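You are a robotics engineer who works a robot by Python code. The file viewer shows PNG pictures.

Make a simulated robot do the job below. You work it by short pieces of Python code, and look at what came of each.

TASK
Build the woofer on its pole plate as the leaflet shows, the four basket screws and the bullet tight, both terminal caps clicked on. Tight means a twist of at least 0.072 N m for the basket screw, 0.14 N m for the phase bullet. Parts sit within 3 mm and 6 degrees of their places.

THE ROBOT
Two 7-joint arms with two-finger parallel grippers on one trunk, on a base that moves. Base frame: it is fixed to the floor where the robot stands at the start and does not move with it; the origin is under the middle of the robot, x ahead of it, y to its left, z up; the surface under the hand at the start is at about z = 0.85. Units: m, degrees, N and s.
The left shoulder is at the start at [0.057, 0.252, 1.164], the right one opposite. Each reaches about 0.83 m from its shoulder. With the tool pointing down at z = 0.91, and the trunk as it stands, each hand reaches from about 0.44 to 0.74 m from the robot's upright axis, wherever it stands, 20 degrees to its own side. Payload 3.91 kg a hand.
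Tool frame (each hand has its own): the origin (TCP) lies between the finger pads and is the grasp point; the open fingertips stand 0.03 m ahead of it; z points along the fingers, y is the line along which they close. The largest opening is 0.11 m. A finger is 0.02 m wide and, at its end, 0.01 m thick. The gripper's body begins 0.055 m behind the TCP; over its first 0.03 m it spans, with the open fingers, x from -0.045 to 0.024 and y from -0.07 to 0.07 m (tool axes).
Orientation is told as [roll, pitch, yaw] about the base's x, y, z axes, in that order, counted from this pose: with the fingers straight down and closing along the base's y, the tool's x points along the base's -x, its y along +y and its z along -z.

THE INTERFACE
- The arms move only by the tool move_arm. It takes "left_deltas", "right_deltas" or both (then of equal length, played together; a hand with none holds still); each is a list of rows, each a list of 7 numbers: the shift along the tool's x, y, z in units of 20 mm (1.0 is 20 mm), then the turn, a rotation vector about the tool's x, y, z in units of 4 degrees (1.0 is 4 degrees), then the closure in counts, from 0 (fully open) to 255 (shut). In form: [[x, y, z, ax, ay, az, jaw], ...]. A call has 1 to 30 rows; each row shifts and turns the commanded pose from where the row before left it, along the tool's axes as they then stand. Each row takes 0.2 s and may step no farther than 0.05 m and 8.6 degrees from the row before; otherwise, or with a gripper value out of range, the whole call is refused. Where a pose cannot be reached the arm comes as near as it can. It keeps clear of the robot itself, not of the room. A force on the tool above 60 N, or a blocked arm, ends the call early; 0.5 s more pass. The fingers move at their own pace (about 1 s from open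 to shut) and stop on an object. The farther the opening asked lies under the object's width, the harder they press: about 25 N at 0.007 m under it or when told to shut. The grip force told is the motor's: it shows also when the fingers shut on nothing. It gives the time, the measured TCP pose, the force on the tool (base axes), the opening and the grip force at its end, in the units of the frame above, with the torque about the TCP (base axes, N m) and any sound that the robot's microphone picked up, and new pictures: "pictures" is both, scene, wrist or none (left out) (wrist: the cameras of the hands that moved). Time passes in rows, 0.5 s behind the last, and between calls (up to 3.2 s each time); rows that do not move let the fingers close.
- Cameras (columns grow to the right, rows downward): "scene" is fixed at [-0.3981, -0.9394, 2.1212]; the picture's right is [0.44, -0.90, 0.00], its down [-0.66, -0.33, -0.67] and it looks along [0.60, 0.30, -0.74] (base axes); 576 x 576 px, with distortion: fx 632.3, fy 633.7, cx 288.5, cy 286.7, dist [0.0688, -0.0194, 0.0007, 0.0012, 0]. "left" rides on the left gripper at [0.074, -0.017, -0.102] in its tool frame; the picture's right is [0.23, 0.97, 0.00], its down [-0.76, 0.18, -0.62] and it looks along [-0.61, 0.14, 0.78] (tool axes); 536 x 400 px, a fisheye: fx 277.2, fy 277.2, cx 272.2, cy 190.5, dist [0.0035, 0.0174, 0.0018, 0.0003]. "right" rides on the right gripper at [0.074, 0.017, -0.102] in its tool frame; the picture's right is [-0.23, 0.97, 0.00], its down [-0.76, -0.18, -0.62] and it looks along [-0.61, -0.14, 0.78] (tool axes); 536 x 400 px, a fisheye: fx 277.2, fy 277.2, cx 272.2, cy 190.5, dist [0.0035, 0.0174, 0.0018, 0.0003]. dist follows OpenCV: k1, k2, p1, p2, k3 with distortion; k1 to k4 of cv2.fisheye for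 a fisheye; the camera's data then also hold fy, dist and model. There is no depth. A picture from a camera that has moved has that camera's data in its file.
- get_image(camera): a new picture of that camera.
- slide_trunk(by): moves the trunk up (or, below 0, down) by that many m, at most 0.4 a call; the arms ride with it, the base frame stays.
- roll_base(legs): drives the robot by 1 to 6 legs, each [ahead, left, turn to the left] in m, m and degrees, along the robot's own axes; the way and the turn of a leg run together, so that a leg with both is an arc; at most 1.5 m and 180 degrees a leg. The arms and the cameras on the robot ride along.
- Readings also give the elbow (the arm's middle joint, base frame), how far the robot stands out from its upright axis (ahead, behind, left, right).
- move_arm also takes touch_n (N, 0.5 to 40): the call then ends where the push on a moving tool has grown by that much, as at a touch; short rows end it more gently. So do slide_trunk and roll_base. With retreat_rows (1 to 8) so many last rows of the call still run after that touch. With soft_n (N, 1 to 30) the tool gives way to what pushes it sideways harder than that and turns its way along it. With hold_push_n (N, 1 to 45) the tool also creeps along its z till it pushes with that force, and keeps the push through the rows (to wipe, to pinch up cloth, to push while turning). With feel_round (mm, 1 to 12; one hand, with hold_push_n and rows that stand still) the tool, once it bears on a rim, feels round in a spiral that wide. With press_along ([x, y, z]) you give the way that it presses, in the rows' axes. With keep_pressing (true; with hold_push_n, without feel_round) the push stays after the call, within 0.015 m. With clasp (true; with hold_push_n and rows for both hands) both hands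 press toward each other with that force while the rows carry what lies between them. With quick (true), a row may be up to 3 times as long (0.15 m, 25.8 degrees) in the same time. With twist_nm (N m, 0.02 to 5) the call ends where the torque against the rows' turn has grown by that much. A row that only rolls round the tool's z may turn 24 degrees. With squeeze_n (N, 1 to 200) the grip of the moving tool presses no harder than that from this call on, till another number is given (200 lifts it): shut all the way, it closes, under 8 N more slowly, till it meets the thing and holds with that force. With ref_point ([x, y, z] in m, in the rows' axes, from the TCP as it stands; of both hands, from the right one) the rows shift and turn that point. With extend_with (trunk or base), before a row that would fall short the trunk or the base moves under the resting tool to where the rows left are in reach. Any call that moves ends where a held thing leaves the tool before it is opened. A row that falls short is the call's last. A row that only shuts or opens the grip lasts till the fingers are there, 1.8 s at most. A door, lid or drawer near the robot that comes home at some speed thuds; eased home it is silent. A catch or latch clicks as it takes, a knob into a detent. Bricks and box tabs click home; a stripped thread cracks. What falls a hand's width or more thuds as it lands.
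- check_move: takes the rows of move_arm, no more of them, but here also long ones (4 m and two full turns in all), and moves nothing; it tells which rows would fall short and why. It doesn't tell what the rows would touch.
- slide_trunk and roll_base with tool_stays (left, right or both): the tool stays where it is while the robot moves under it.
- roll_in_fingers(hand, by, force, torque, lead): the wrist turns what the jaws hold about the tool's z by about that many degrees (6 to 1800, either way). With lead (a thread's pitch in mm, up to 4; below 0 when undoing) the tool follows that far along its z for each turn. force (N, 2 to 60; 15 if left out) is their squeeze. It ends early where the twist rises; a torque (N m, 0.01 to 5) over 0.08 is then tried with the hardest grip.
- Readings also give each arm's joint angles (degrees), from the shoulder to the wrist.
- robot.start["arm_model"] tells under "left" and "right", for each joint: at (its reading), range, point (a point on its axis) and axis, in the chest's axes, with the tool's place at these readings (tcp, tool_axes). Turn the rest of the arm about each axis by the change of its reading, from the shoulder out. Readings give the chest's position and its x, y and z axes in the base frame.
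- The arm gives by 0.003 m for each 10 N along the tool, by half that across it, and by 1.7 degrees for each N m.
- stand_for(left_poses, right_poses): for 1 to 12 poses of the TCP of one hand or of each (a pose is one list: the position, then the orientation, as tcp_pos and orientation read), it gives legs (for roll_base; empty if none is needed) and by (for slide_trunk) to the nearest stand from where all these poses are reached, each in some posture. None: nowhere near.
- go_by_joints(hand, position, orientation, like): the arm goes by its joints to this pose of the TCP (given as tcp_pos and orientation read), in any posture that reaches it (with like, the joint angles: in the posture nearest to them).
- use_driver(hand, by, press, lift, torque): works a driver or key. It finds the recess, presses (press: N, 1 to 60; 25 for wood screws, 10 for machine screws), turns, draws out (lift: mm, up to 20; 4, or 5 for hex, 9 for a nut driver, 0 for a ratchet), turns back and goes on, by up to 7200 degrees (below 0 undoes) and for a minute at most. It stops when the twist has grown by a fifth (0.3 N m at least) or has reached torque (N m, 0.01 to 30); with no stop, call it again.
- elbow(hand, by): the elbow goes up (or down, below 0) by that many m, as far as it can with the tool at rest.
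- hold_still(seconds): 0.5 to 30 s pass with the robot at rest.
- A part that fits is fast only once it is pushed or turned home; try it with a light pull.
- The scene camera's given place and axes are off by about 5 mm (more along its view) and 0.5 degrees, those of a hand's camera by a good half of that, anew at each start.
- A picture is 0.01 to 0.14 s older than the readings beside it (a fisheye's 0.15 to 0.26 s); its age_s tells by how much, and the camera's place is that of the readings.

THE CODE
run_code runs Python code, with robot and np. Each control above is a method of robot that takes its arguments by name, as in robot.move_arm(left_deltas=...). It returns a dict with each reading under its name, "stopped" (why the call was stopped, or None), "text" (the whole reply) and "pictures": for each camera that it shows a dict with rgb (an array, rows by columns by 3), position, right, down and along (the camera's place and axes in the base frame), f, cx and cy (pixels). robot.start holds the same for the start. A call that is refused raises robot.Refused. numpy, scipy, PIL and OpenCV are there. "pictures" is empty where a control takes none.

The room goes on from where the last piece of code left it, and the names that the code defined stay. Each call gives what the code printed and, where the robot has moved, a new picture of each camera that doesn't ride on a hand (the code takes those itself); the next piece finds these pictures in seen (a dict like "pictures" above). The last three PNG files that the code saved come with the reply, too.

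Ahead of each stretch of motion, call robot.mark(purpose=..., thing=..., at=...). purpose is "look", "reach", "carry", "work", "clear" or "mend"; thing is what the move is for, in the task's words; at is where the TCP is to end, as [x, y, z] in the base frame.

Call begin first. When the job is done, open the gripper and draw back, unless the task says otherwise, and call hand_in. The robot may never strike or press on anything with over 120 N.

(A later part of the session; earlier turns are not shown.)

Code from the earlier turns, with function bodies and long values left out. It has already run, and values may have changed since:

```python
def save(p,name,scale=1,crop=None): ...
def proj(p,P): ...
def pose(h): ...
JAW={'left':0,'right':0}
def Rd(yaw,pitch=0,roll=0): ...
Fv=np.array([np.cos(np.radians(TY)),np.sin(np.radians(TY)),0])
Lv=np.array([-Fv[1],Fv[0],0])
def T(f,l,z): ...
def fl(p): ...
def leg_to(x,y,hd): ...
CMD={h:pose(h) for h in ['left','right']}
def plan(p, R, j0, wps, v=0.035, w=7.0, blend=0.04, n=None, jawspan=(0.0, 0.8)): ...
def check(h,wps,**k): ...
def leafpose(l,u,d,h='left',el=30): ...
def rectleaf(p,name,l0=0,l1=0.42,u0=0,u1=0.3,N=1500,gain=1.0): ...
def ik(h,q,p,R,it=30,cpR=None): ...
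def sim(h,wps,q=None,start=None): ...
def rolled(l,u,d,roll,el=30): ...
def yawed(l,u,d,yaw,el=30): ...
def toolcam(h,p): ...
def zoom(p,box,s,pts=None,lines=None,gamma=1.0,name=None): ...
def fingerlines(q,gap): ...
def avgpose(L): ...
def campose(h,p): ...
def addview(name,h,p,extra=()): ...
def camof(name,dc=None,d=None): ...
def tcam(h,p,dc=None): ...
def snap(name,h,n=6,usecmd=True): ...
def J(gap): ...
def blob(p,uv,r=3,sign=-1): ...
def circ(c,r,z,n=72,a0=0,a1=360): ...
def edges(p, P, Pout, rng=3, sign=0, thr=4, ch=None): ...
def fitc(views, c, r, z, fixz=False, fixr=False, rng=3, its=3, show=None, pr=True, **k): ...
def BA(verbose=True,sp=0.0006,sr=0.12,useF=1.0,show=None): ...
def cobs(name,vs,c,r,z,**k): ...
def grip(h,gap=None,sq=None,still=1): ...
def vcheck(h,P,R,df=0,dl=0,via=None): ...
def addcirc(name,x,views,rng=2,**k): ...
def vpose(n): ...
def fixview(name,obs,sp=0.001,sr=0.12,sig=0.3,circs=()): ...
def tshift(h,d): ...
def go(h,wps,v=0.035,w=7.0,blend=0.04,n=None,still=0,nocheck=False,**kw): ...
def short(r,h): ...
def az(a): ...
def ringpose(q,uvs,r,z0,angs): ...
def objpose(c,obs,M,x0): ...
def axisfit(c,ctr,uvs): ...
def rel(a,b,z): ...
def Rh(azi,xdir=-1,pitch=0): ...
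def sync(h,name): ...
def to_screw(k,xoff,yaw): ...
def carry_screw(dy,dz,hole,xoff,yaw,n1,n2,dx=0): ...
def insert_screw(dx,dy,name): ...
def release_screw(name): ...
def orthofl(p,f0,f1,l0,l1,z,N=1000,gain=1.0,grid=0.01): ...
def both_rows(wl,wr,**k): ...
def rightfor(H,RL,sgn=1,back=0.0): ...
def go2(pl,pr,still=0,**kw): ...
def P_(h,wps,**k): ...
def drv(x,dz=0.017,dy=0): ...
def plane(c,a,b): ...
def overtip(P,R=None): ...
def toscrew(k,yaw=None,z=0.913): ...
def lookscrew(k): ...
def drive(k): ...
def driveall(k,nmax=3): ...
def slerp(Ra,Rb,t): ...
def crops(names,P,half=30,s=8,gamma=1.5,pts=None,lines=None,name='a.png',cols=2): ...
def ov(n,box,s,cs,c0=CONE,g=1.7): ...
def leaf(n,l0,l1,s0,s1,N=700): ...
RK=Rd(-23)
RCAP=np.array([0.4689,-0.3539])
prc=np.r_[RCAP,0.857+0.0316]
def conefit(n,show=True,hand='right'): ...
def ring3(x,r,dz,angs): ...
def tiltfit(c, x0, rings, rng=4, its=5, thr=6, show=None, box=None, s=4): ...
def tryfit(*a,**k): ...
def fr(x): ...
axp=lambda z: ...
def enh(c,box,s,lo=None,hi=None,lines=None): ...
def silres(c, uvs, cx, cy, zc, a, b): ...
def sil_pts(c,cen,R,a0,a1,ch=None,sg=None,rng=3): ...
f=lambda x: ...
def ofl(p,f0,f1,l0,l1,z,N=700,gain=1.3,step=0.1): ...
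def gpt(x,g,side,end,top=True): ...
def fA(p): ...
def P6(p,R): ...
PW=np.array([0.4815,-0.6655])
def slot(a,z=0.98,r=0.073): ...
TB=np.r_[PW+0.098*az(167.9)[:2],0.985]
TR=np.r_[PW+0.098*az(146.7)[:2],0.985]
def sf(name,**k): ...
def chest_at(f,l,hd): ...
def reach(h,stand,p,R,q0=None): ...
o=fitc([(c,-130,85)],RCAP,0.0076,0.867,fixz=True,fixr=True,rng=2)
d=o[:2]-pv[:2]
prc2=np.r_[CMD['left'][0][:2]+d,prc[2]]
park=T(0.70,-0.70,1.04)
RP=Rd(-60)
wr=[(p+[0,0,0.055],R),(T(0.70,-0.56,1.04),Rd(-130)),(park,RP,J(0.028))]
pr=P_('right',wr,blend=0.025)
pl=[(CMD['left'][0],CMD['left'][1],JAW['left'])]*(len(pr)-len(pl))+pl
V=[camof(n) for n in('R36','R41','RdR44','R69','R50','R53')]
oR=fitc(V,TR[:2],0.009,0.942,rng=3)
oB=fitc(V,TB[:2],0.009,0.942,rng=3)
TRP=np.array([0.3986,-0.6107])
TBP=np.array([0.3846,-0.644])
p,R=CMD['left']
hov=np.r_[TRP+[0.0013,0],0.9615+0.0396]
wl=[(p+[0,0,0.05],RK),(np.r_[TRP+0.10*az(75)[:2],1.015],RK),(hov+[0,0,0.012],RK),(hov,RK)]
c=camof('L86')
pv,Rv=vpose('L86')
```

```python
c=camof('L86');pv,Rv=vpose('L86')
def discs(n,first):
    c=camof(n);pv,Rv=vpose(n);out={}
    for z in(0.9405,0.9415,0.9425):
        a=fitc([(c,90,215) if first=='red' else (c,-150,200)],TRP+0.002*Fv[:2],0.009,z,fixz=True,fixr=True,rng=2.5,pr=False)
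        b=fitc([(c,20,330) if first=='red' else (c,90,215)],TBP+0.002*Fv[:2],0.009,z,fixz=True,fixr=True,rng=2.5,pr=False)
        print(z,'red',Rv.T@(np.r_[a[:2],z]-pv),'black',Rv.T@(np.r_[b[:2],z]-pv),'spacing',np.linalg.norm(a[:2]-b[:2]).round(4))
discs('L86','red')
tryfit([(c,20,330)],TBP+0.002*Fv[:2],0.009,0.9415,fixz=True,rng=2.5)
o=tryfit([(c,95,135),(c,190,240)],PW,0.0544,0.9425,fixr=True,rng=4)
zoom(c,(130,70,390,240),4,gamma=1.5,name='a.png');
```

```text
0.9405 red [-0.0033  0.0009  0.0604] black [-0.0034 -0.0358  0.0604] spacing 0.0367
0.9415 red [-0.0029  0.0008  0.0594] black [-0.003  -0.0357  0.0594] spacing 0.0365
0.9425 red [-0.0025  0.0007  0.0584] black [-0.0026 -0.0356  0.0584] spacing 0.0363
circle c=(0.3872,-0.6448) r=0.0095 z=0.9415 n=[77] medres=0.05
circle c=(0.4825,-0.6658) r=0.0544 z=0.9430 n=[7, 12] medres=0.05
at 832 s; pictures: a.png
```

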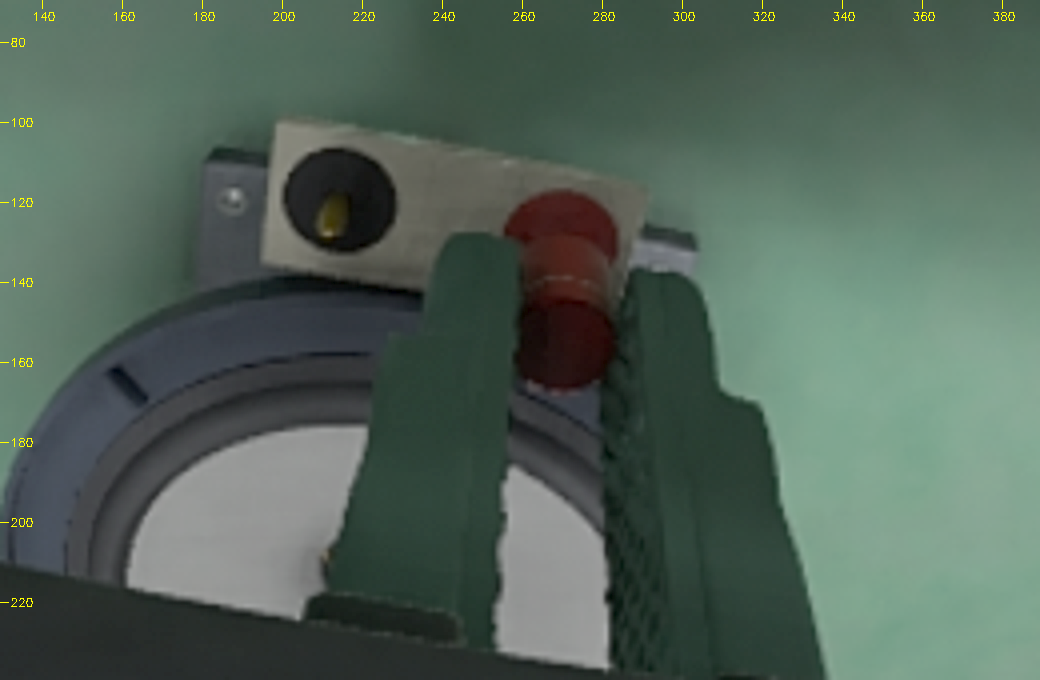

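```python
p1,_=tshift('left',[-0.0031,0.0006,0.004])
r=go('left',[(p1,RK)],n=2,still=2)
snap('L87','left');c=camof('L87');pv,Rv=vpose('L87')
b=fitc([(c,20,330)],TBP+0.003*Fv[:2],0.0095,0.9415,fixz=True,rng=2.5);a=fitc([(c,90,215)],TRP+0.003*Fv[:2],0.0095,0.9415,fixz=True,fixr=True,rng=2.5)
print(pv,'black',Rv.T@(np.r_[b[:2],b[3]]-pv),'red',Rv.T@(np.r_[a[:2],a[3]]-pv))
zoom(c,(190,90,320,190),8,gamma=1.5,lines=[proj(c,circ(pv[:2],0.0095,0.9415)),proj(c,circ(pv[:2],0.0076,pv[2]-0.0396))],name='a.png');
```

```text
t=832.9 left pos=[0.4, -0.6116, 0.9976] ori=[0.1, 0.3, -23.0] F=[-0.2, 0.1, 0.1] T=[0.0, 0.0, 0.0] gap=0.0137 grip=25.0 q=[112.8, 14.1, -83.7, 95.5, -90.7, 96.1, -98.7] ['left_mean force: [0.49, -0.05, -0.16]'] 
   err mm [-3.  -0.2  0.5] deg [ 0.21  0.24 -0.  ]
circle c=(0.3876,-0.6442) r=0.0095 z=0.9415 n=[77] medres=0.06
circle c=(0.4019,-0.6106) r=0.0095 z=0.9415 n=[31] medres=0.08
[ 0.4014 -0.6117  0.9975] black [-0.0002 -0.0354  0.0559] red [-0.0002  0.0012  0.056 ]
at 833 s; pictures: scene, a.png
```

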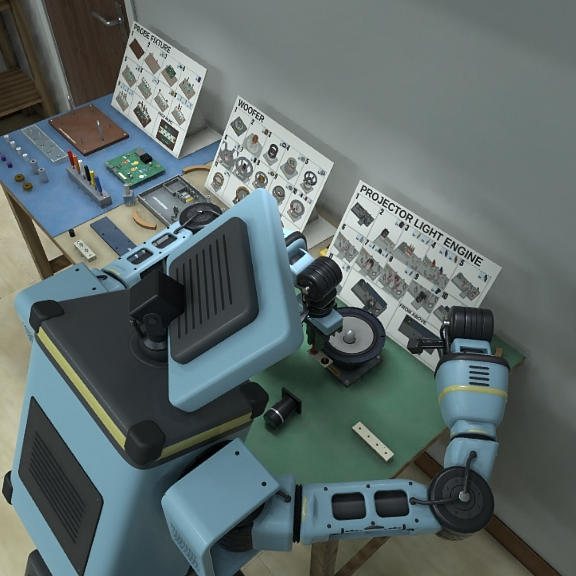

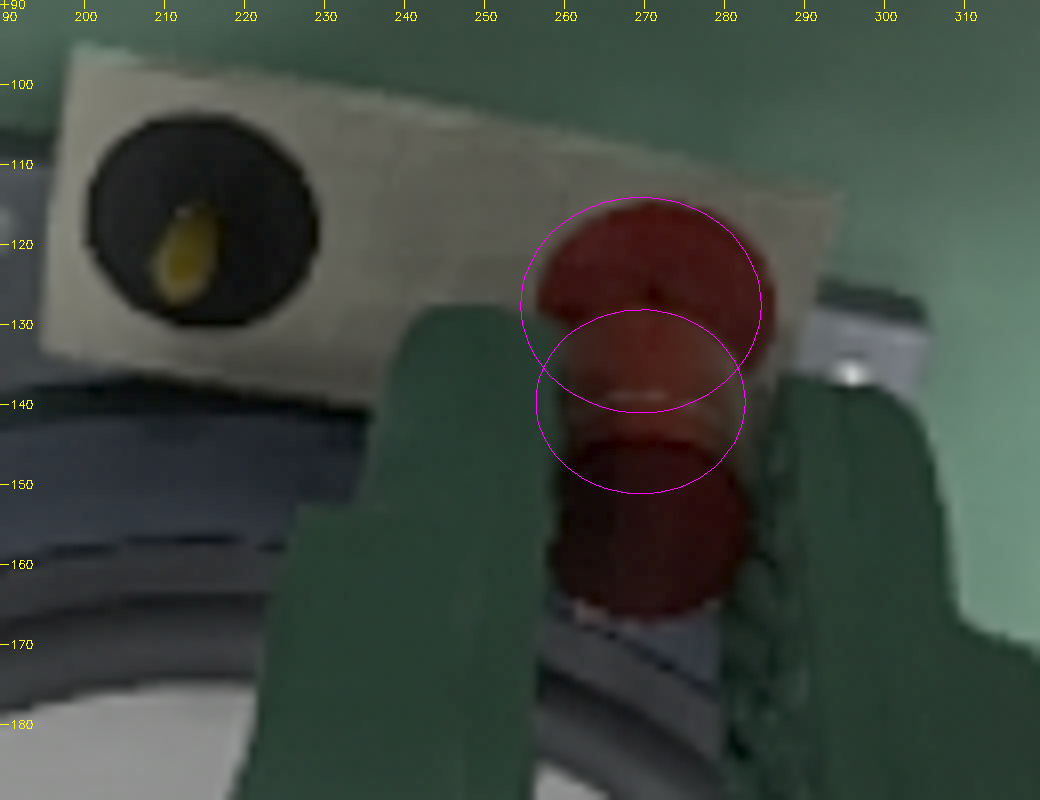

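```python
p1,_=tshift('left',[-0.0001,0.0010,0.0005])
r=go('left',[(p1,RK)],n=1)
r=go('left',[(np.r_[p1[:2],0.979],RK)],v=0.003,touch_n=4)
if r['stopped']: CMD['left']=(np.r_[p1[:2],CMD['left'][0][2]],RK)
print('cap bottom',CMD['left'][0][2]-0.0396)
snap('L88','left');c=camof('L88');pv,Rv=vpose('L88')
zoom(c,(190,90,320,190),8,gamma=1.5,name='a.png');
```

```text
t=833.3 left pos=[0.4021, -0.6108, 0.9967] ori=[0.0, 0.1, -22.9] F=[0.0, -0.3, -0.7] T=[0.02, 0.0, 0.02] gap=0.0137 grip=25.2 q=[112.8, 14.3, -83.7, 95.8, -90.7, 96.1, -98.7]  
   err mm [-1.4 -0.3  0.1] deg [0.04 0.09 0.1 ]
t=835.3 left pos=[0.4002, -0.6114, 0.9838] ori=[0.0, 0.2, -22.9] F=[-0.4, 0.1, 0.8] T=[0.02, 0.03, 0.03] gap=0.0137 grip=25.2 q=[111.7, 14.4, -84.4, 95.9, -91.9, 95.2, -98.7] ["stopped in row 8 (left hand): the force on the tool changed by as much as was asked; the commanded pose now lies on the row's line, as far along as the tool got"] 
   err mm [-3.3 -0.9  4.8] deg [0.08 0.18 0.1 ]
cap bottom 0.9442
at 835 s; pictures: scene, a.png
```

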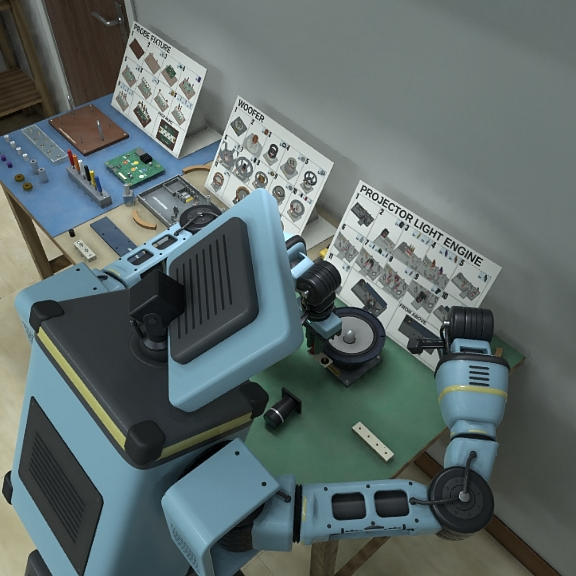

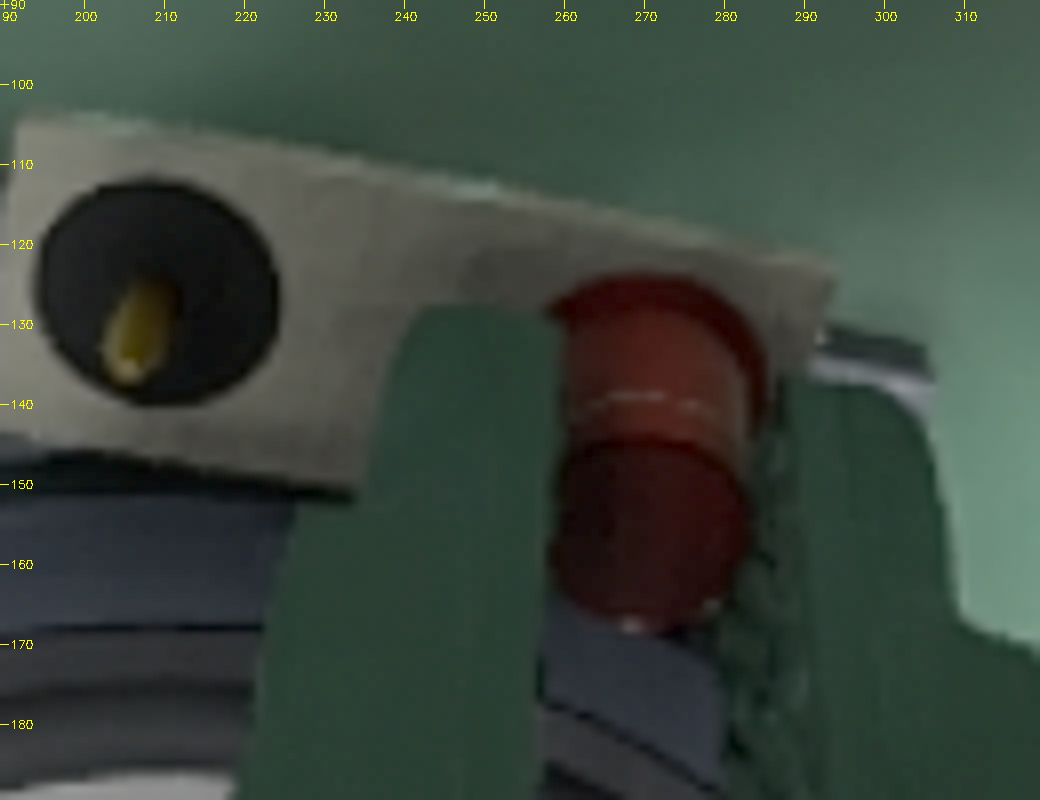

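```python
robot.mark(purpose='work',thing='red terminal cap',at=[float(TRP[0]),float(TRP[1]),0.981])
p,R=CMD['left']
r=go('left',[(p-[0,0,0.010],R)],v=0.0015,touch_n=20)
print(r['text'][-400:])
CMD['left']=(np.r_[p[:2],pose('left')[0][2]],RK)
snap('L89','left');c=camof('L89');pv,Rv=vpose('L89')
zoom(c,(190,90,320,190),8,gamma=1.5,name='a.png');
```

```text
t=837.4 left pos=[0.4009, -0.6102, 0.9832] ori=[-0.1, 0.1, -23.0] F=[-1.9, 2.9, 19.5] T=[0.05, 0.09, 0.03] gap=0.0138 grip=24.7 q=[111.4, 14.3, -84.5, 95.7, -92.1, 95.0, -98.9] ['heard: snap'] 
   err mm [-2.6  0.3  9.4] deg [-0.05  0.13  0.  ]
, 102.7, -100.4]
right_elbow: [0.0837, -0.9864, 1.1633]
left joints allow a turn about the tool's z of: [70.0, -270.0]
trunk travel left (down, up): [-0.422, 0.092]
robot x, y, heading: [-0.0292, -0.4383, -23.0]
stands out: [0.609, 0.282, 0.364, 0.537]
chest position: [0.0072, -0.4522, 1.1694]
chest axes: [[0.8393, -0.3551, -0.4117], [0.3895, 0.921, -0.0002], [0.3792, -0.1602, 0.9113]]
heard: snap
at 837 s; pictures: scene, a.png
```

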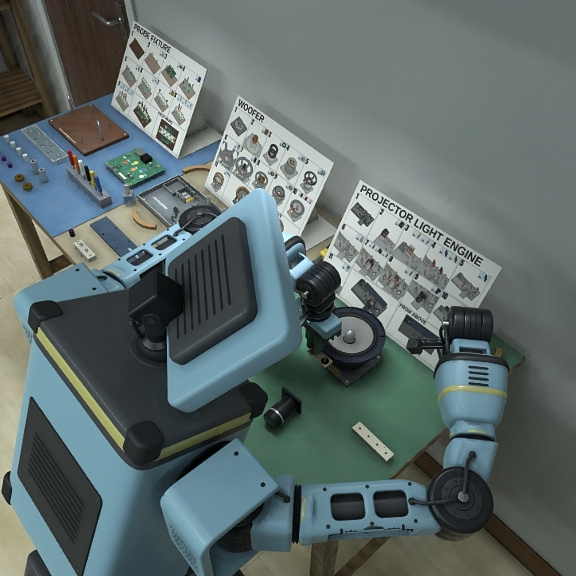

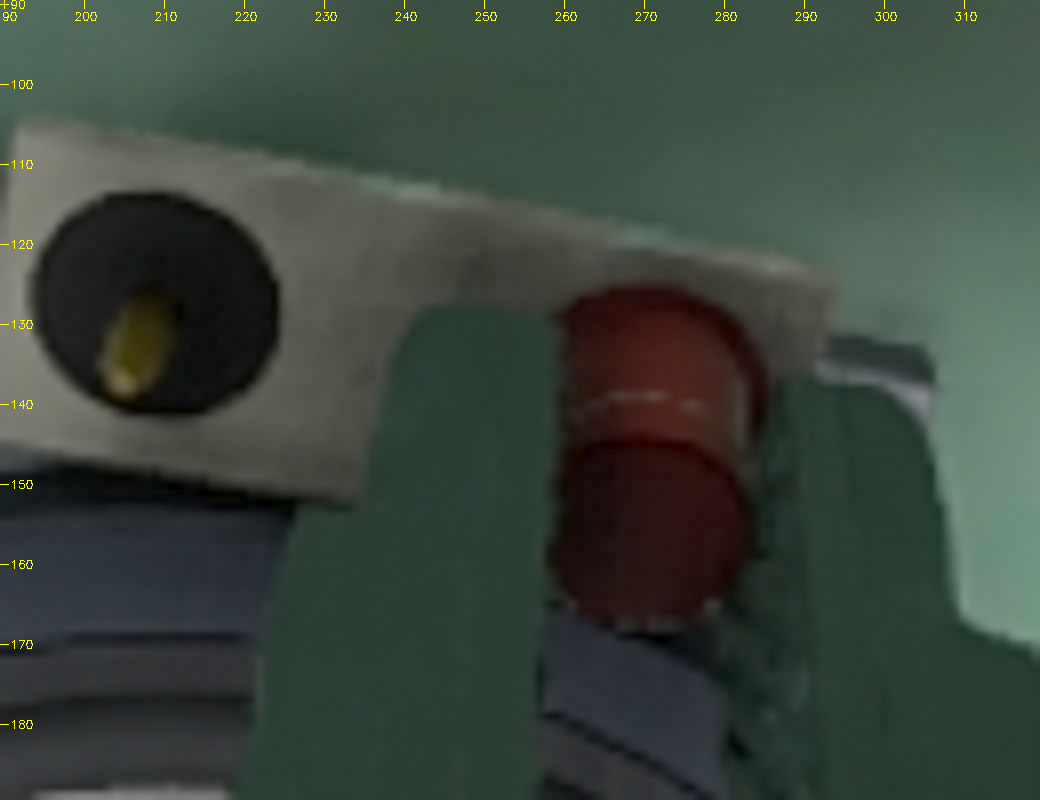

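```python
CMD['left']=(p-[0,0,0.010],RK)
r=go('left',[(p+[0,0,0.0003],RK)],n=4,still=3)
snap('L90','left');c=camof('L90')
zoom(c,(190,90,320,190),8,gamma=1.5,name='a.png');
```

```text
t=838.9 left pos=[0.4011, -0.6104, 0.9833] ori=[0.1, 0.4, -23.0] F=[-3.1, 1.3, -2.0] T=[0.01, 0.08, 0.01] gap=0.0138 grip=25.3 q=[111.5, 14.3, -84.5, 95.8, -91.9, 95.1, -98.8] ['left_mean force: [-3.28, 0.88, -2.13]'] 
   err mm [-2.4  0.1 -0.8] deg [ 0.25  0.33 -0.  ]
at 839 s; pictures: scene, a.png
```

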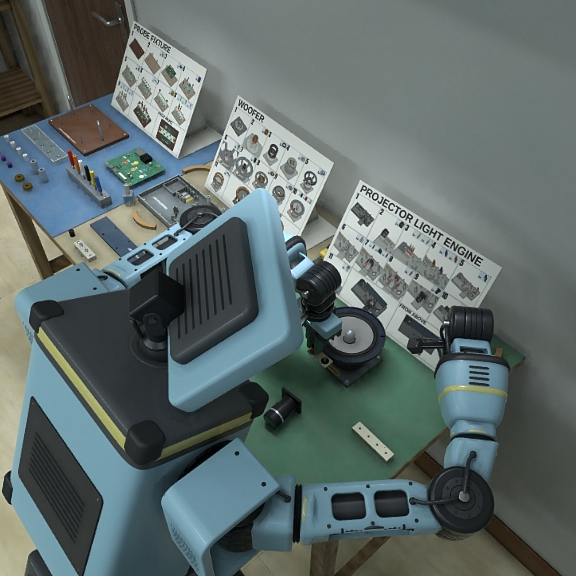

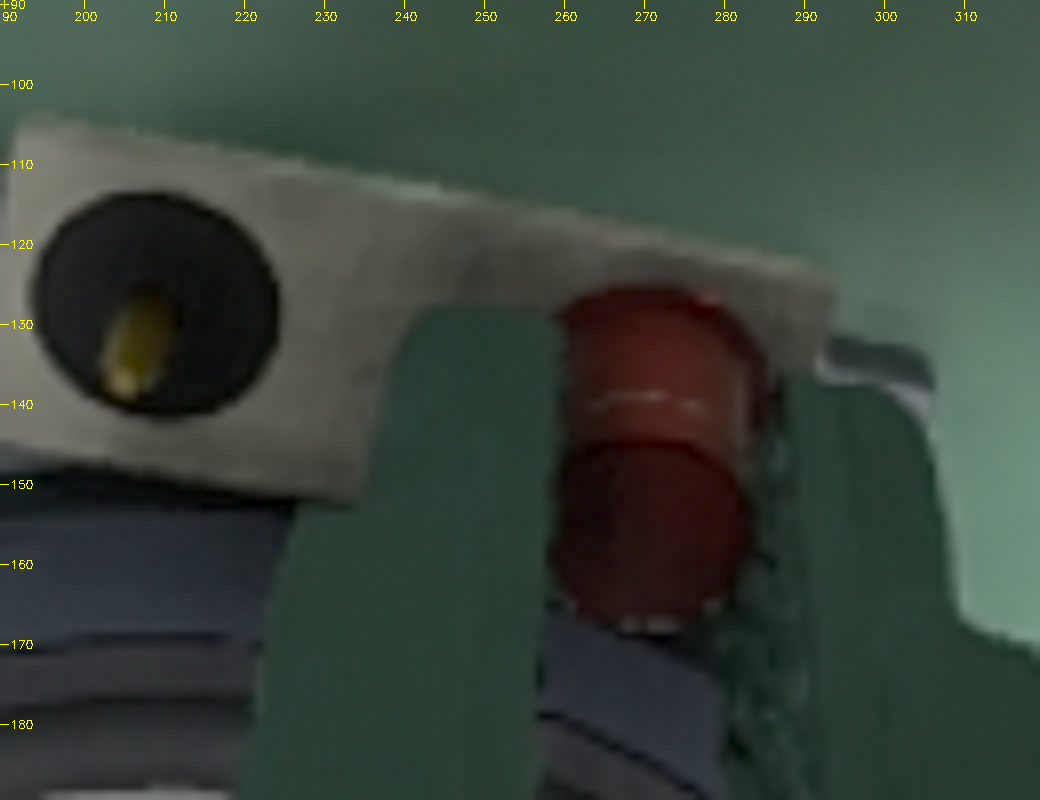

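```python
cS=camof('sc85')
zoom(cS,(60,220,85,245),30,gamma=1.3,name='b.png',lines=[proj(cS,circ(T(0.404,0.405,0)[:2],0.0075,z)) for z in(0.8495,0.867)])
p,R=CMD['left'];RKK=Rd(67)
pK=T(0.404,0.405,0.8886)
wl=[(p+[0,0,0.035],RK),(T(0.58,-0.2,1.03),Rd(-5)),(T(0.51,0.15,1.01),Rd(35)),(T(0.41,0.39,0.965),RKK),(pK+[0,0,0.028],RKK)]
print(len(P_('left',wl,v=0.042)));check('left',wl+[(pK,RKK)],v=0.042);sim('left',wl);
```

```text
24
left 25 every row is in reach
   [115.  14. -82.  95. -89.  98. -99.] 0.0
   [114.  49. -79. 118. -85. 100. -94.] 0.0001
   [ 109.   95.  -79.  104.  -88.   96. -113.] 0.0002
   [ 106.   97.  -85.   57.  -87.   88. -130.] 0.0
   [ 103.   94.  -93.   50.  -80.   79. -135.] 0.0
at 839 s; pictures: scene, b.png
```

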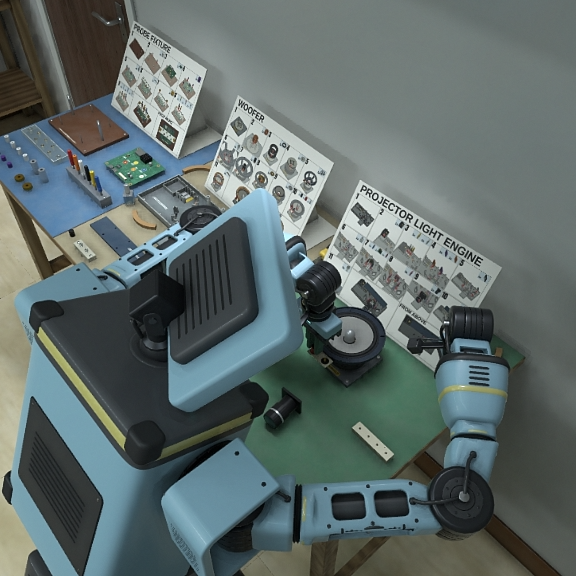

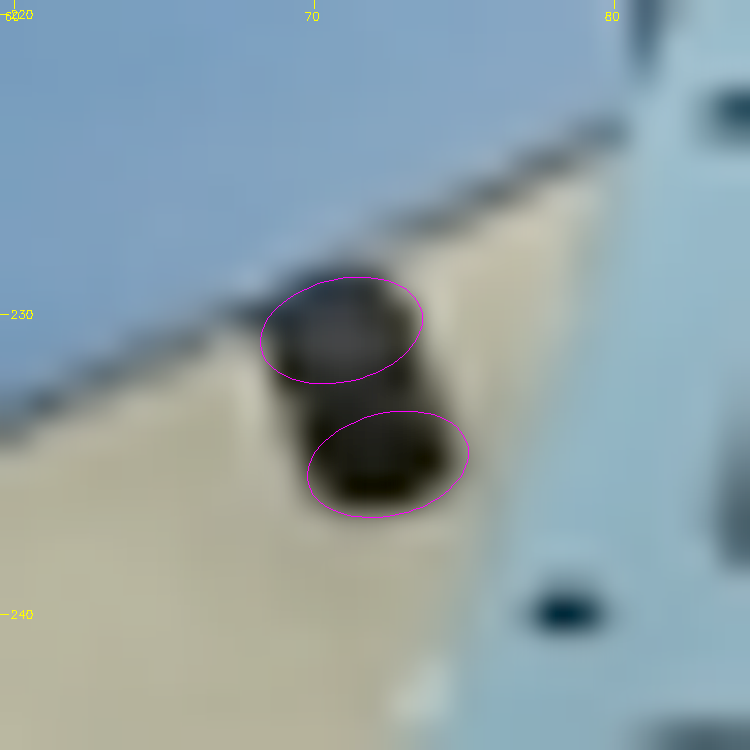

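```python
robot.mark(purpose='clear',thing='red terminal cap',at=[float(x) for x in p+[0,0,0.035]])
r=grip('left',gap=0.028,still=0)
robot.mark(purpose='reach',thing='black terminal cap',at=[float(x) for x in pK])
r=go('left',wl,v=0.042,blend=0.03,still=2)
snap('L91','left');snap('sc91','scene');c=camof('L91');pv,Rv=vpose('L91')
zoom(c,(200,70,350,220),6,gamma=1.5,lines=[proj(c,circ(pK[:2],0.0076,z)) for z in(0.8495,0.867)],name='a.png')
save(c,'b.png',2)
zoom(camof('sc91'),(298,330,338,370),22,gamma=1.4,name='c.png');
```

```text
t=839.5 left pos=[0.4026, -0.6118, 0.9854] ori=[0.1, 0.4, -23.0] F=[1.3, 0.7, 0.2] T=[0.01, 0.0, 0.0] gap=0.0279 grip=0.0 q=[111.7, 14.3, -84.3, 95.7, -91.7, 95.3, -98.9] ['left_mean force: [-0.96, 0.55, -0.83]'] 
t=844.9 left pos=[0.526, 0.2186, 0.9195] ori=[0.2, 0.0, 67.1] F=[-0.1, 0.7, 0.2] T=[0.03, 0.02, -0.02] gap=0.0279 grip=0.1 q=[99.1, 94.7, -89.5, 51.0, -79.9, 79.5, -134.6] ['left_mean force: [0.15, -0.04, -0.06]'] 
   err mm [-3.   0.9  2.9] deg [0.08 0.18 0.1 ]
at 845 s; pictures: scene, a.png, b.png, c.png
```

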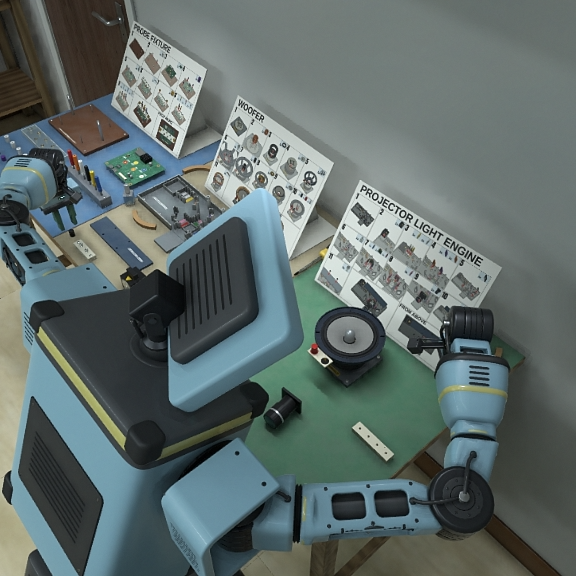

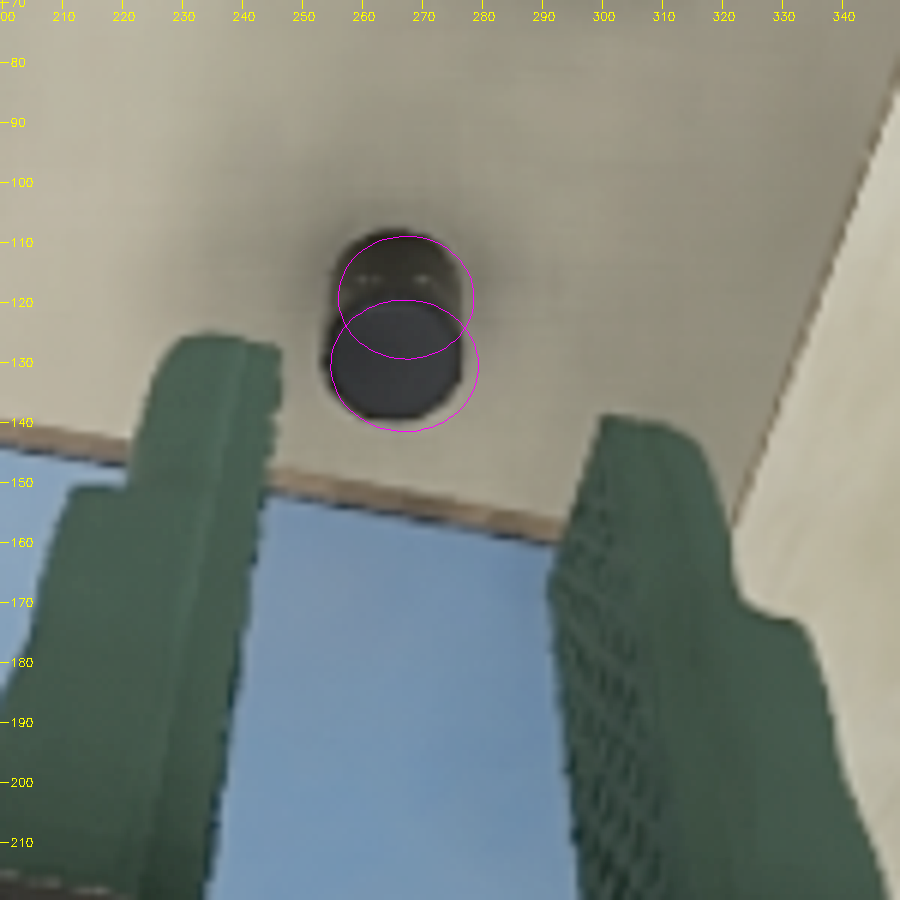

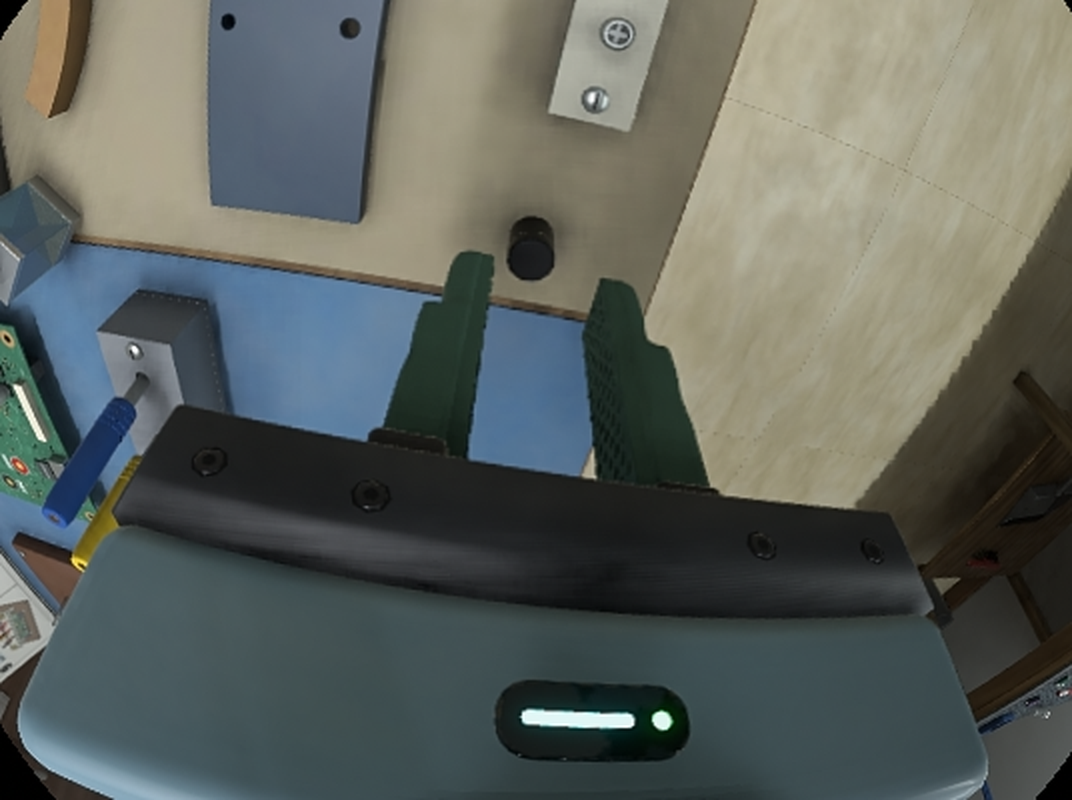

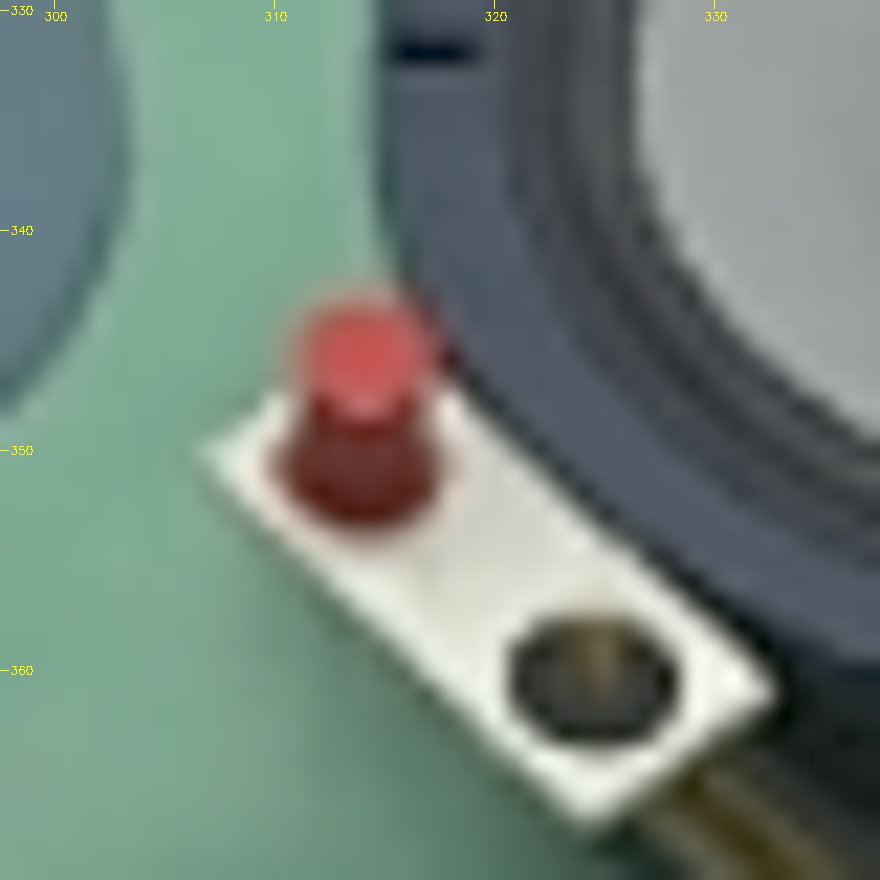

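```python
o=fitc([(c,-35,170)],pK[:2]+0.001*Fv[:2]-0.001*Lv[:2],0.0075,0.867,fixz=True,fixr=True,rng=2);d=np.r_[o[:2],0.8888]-pv;print(Rv.T@(np.r_[o[:2],0.867]-pv),pv,CMD['left'][0])
pK2=CMD['left'][0]+d
r=go('left',[(pK2+[0,0,0.016],RKK),(pK2,RKK)],v=0.009,still=0)
r=grip('left',sq=200,still=2)
snap('L92','left');c=camof('L92');pv,Rv=vpose('L92');print(pv)
zoom(c,(230,110,310,190),11,gamma=1.8,lines=[proj(c,circ(pv[:2],0.0076,z)) for z in(0.8495,0.867)],name='a.png');
```

```text
circle c=(0.5300,0.2166) r=0.0075 z=0.8670 n=[51] medres=0.11
[ 0.0003 -0.0031  0.0514] [0.5274 0.2181 0.9184] [0.529  0.2177 0.9166]
t=846.2 left pos=[0.5293, 0.2158, 0.8889] ori=[0.2, 0.0, 67.1] F=[0.9, 0.0, -0.6] T=[-0.01, 0.0, -0.02] gap=0.0279 grip=0.1 q=[95.7, 92.6, -93.2, 49.1, -74.9, 74.3, -135.7]  
   err mm [-2.3 -0.5  1.9] deg [0.08 0.18 0.1 ]
t=847.2 left pos=[0.5292, 0.2158, 0.8889] ori=[0.2, 0.0, 67.1] F=[1.0, 0.1, 1.0] T=[-0.02, -0.02, 0.02] gap=0.0135 grip=25.0 q=[95.7, 92.6, -93.2, 49.1, -74.9, 74.3, -135.7] ['left_mean force: [-0.13, 0.09, -0.28]'] 
[0.5304 0.2161 0.8881]
at 847 s; pictures: scene, a.png
```

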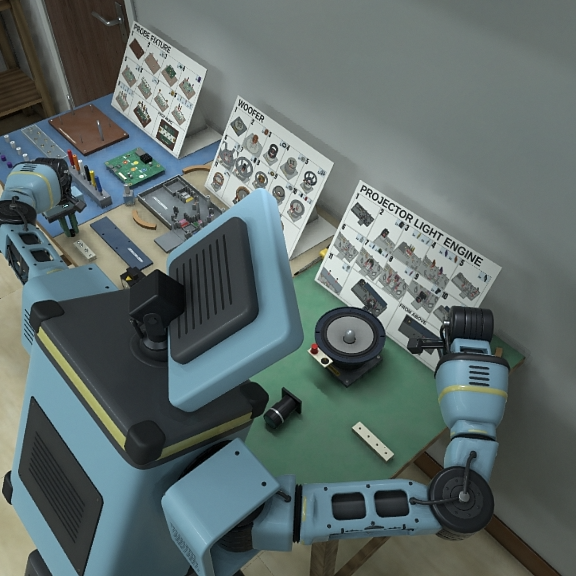

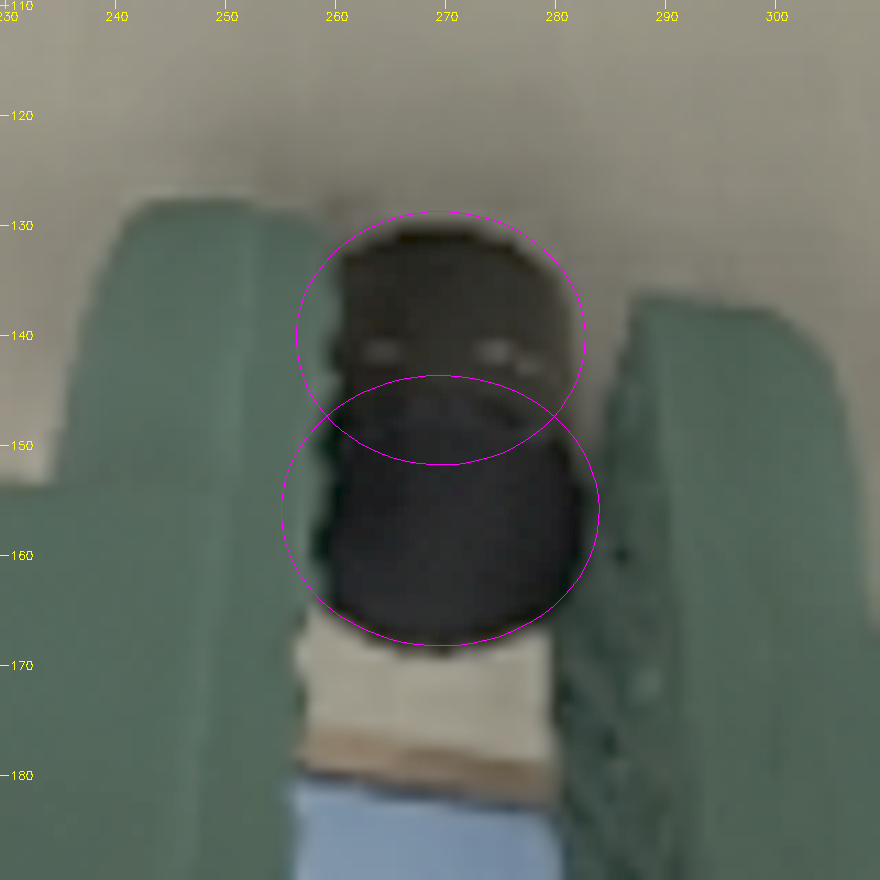

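```python
p,R=CMD['left']
hov=np.array([0.3888,-0.644,0.959+0.0388])
wl=[(p+[0,0,0.05],RKK),(T(0.50,0.17,1.01),Rd(37)),(T(0.58,-0.2,1.025),Rd(-5)),(hov+[0,0,0.022],RK),(hov,RK)]
robot.mark(purpose='carry',thing='black terminal cap',at=[float(TBP[0]),float(TBP[1]),0.981])
for q,Rq,_ in P_('left',wl,v=0.042,blend=0.02)[-6:]: print(np.round(fl(q),3),round(q[2]-0.039,3))
r=go('left',wl,v=0.042,blend=0.02,still=3)
snap('L93','left');snap('sc93','scene');c=camof('L93');pv,Rv=vpose('L93');print(pv)
b=tryfit([(c,90,215)],pv[:2],0.0095,0.9415,fixz=True,fixr=True,rng=4);print(Rv.T@(np.r_[b[:2],b[3]]-pv))
zoom(c,(220,90,350,190),8,gamma=1.8,lines=[proj(c,circ(pv[:2],0.0095,0.9415)),proj(c,circ(pv[:2],0.0076,pv[2]-0.0388))],name='a.png');
```

```text
[ 0.59  -0.294] 0.984
[ 0.595 -0.334] 0.983
[ 0.599 -0.375] 0.982
[ 0.604 -0.415] 0.981
[ 0.607 -0.444] 0.971
[ 0.607 -0.444] 0.959
t=852.9 left pos=[0.3886, -0.6465, 0.9972] ori=[0.2, 0.4, -22.9] F=[-0.2, -1.1, 0.4] T=[0.0, 0.0, 0.01] gap=0.0135 grip=24.7 q=[113.1, 8.0, -83.9, 90.1, -91.0, 96.1, -97.9] ['left_mean force: [-0.18, 0.28, -0.18]'] 
   err mm [-0.2 -2.5 -0.6] deg [0.34 0.29 0.1 ]
[ 0.3882 -0.645   0.9977]
circle c=(0.3879,-0.6439) r=0.0095 z=0.9415 n=[31] medres=0.08
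[0.0004 0.0008 0.0562]
at 853 s; pictures: scene, a.png
```

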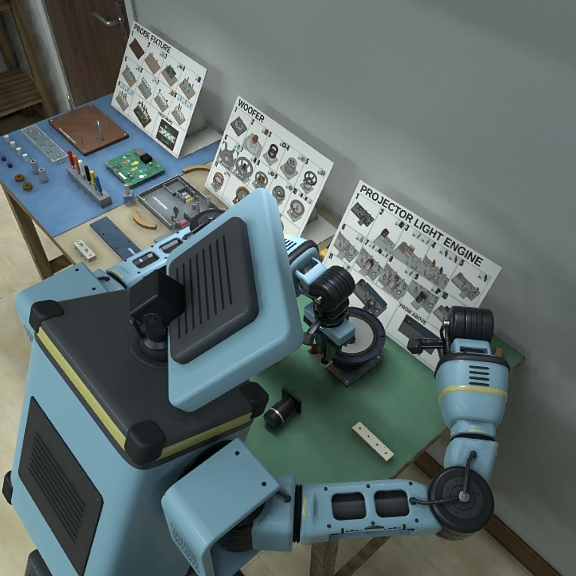

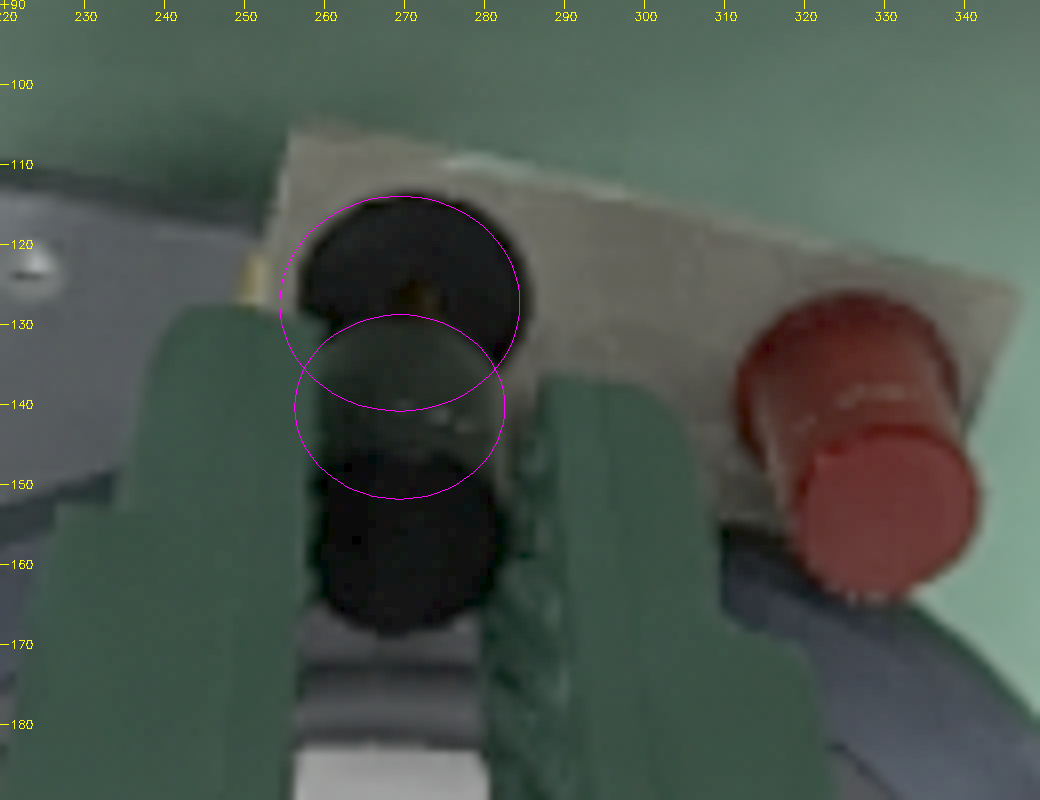

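```python
p1,_=tshift('left',[0.0005,0.0009,0.0005])
r=go('left',[(p1,RK)],n=1)
r=go('left',[(np.r_[p1[:2],0.979],RK)],v=0.003,touch_n=4)
if r['stopped']: CMD['left']=(np.r_[p1[:2],CMD['left'][0][2]],RK)
print('cap bottom',CMD['left'][0][2]-0.0388)
snap('L94','left');c=camof('L94')
zoom(c,(220,90,350,190),8,gamma=1.8,name='a.png');
```

```text
t=853.3 left pos=[0.3872, -0.6448, 0.9981] ori=[0.2, 0.4, -22.9] F=[0.9, 0.0, 0.1] T=[0.01, 0.0, 0.02] gap=0.0135 grip=24.5 q=[113.1, 8.1, -83.9, 90.4, -91.0, 96.1, -97.8]  
   err mm [-1.5 -1.8  0.8] deg [0.34 0.29 0.1 ]
t=855.3 left pos=[0.3866, -0.6432, 0.9839] ori=[0.2, 0.4, -22.9] F=[0.4, 0.2, 0.7] T=[-0.03, 0.03, -0.03] gap=0.0135 grip=25.3 q=[111.9, 8.3, -84.8, 90.7, -92.1, 95.0, -97.7] ["stopped in row 8 (left hand): the force on the tool changed by as much as was asked; the commanded pose now lies on the row's line, as far along as the tool got"] 
   err mm [-2.1 -0.2  4.9] deg [0.34 0.29 0.1 ]
cap bottom 0.9451
at 855 s; pictures: scene, a.png
```

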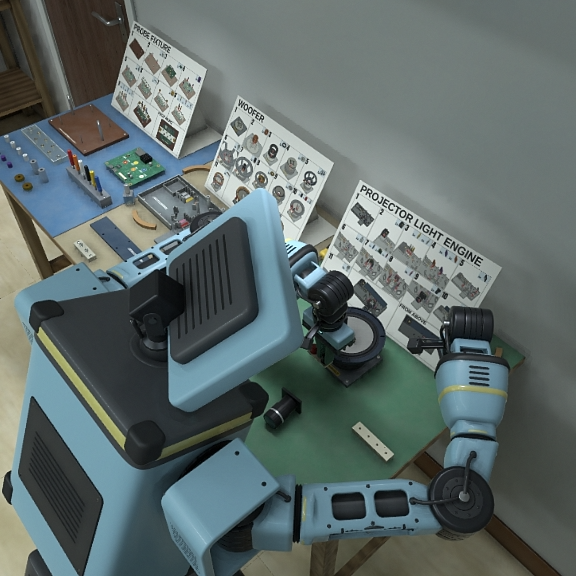

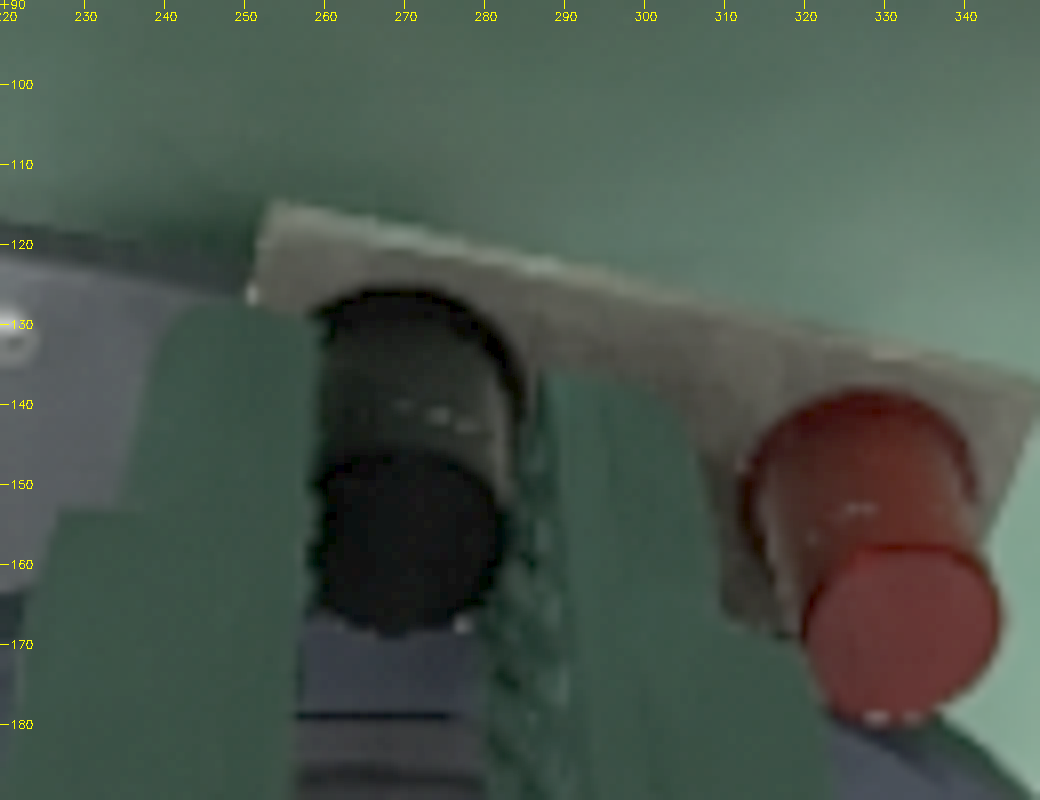

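```python
robot.mark(purpose='work',thing='black terminal cap',at=[float(TBP[0]),float(TBP[1]),0.982])
p,R=CMD['left']
r=go('left',[(p-[0,0,0.010],R)],v=0.0015,touch_n=24)
snapped='snap' in r['text'] or 'click' in r['text'];print(snapped,r['stopped'],CMD['left'][0])
if snapped and not r['stopped']:
    r=go('left',[(p+[0,0,0.0004],RK)],n=4,still=3)
snap('L95','left');c=camof('L95')
zoom(c,(220,90,350,190),8,gamma=1.8,name='a.png');
```

```text
t=857.3 left pos=[0.3855, -0.6441, 0.9823] ori=[0.0, 0.1, -23.0] F=[-0.5, 1.4, 18.9] T=[0.01, 0.0, -0.02] gap=0.0135 grip=25.1 q=[111.7, 8.3, -84.9, 90.8, -92.5, 94.8, -97.7] ['heard: snap'] 
   err mm [-3.2 -1.1  8.4] deg [0.04 0.09 0.  ]
True None [ 0.3887 -0.643   0.9739]
t=858.8 left pos=[0.3857, -0.6442, 0.9824] ori=[-0.1, 0.3, -23.0] F=[-2.7, -0.5, -3.1] T=[-0.09, 0.06, 0.03] gap=0.0135 grip=24.9 q=[111.7, 8.4, -84.8, 90.9, -92.2, 94.9, -97.7] ['left_mean force: [-2.14, -1.36, -2.72]'] 
   err mm [-3.  -1.2 -1.9] deg [0.03 0.32 0.  ]
at 859 s; pictures: scene, a.png
```

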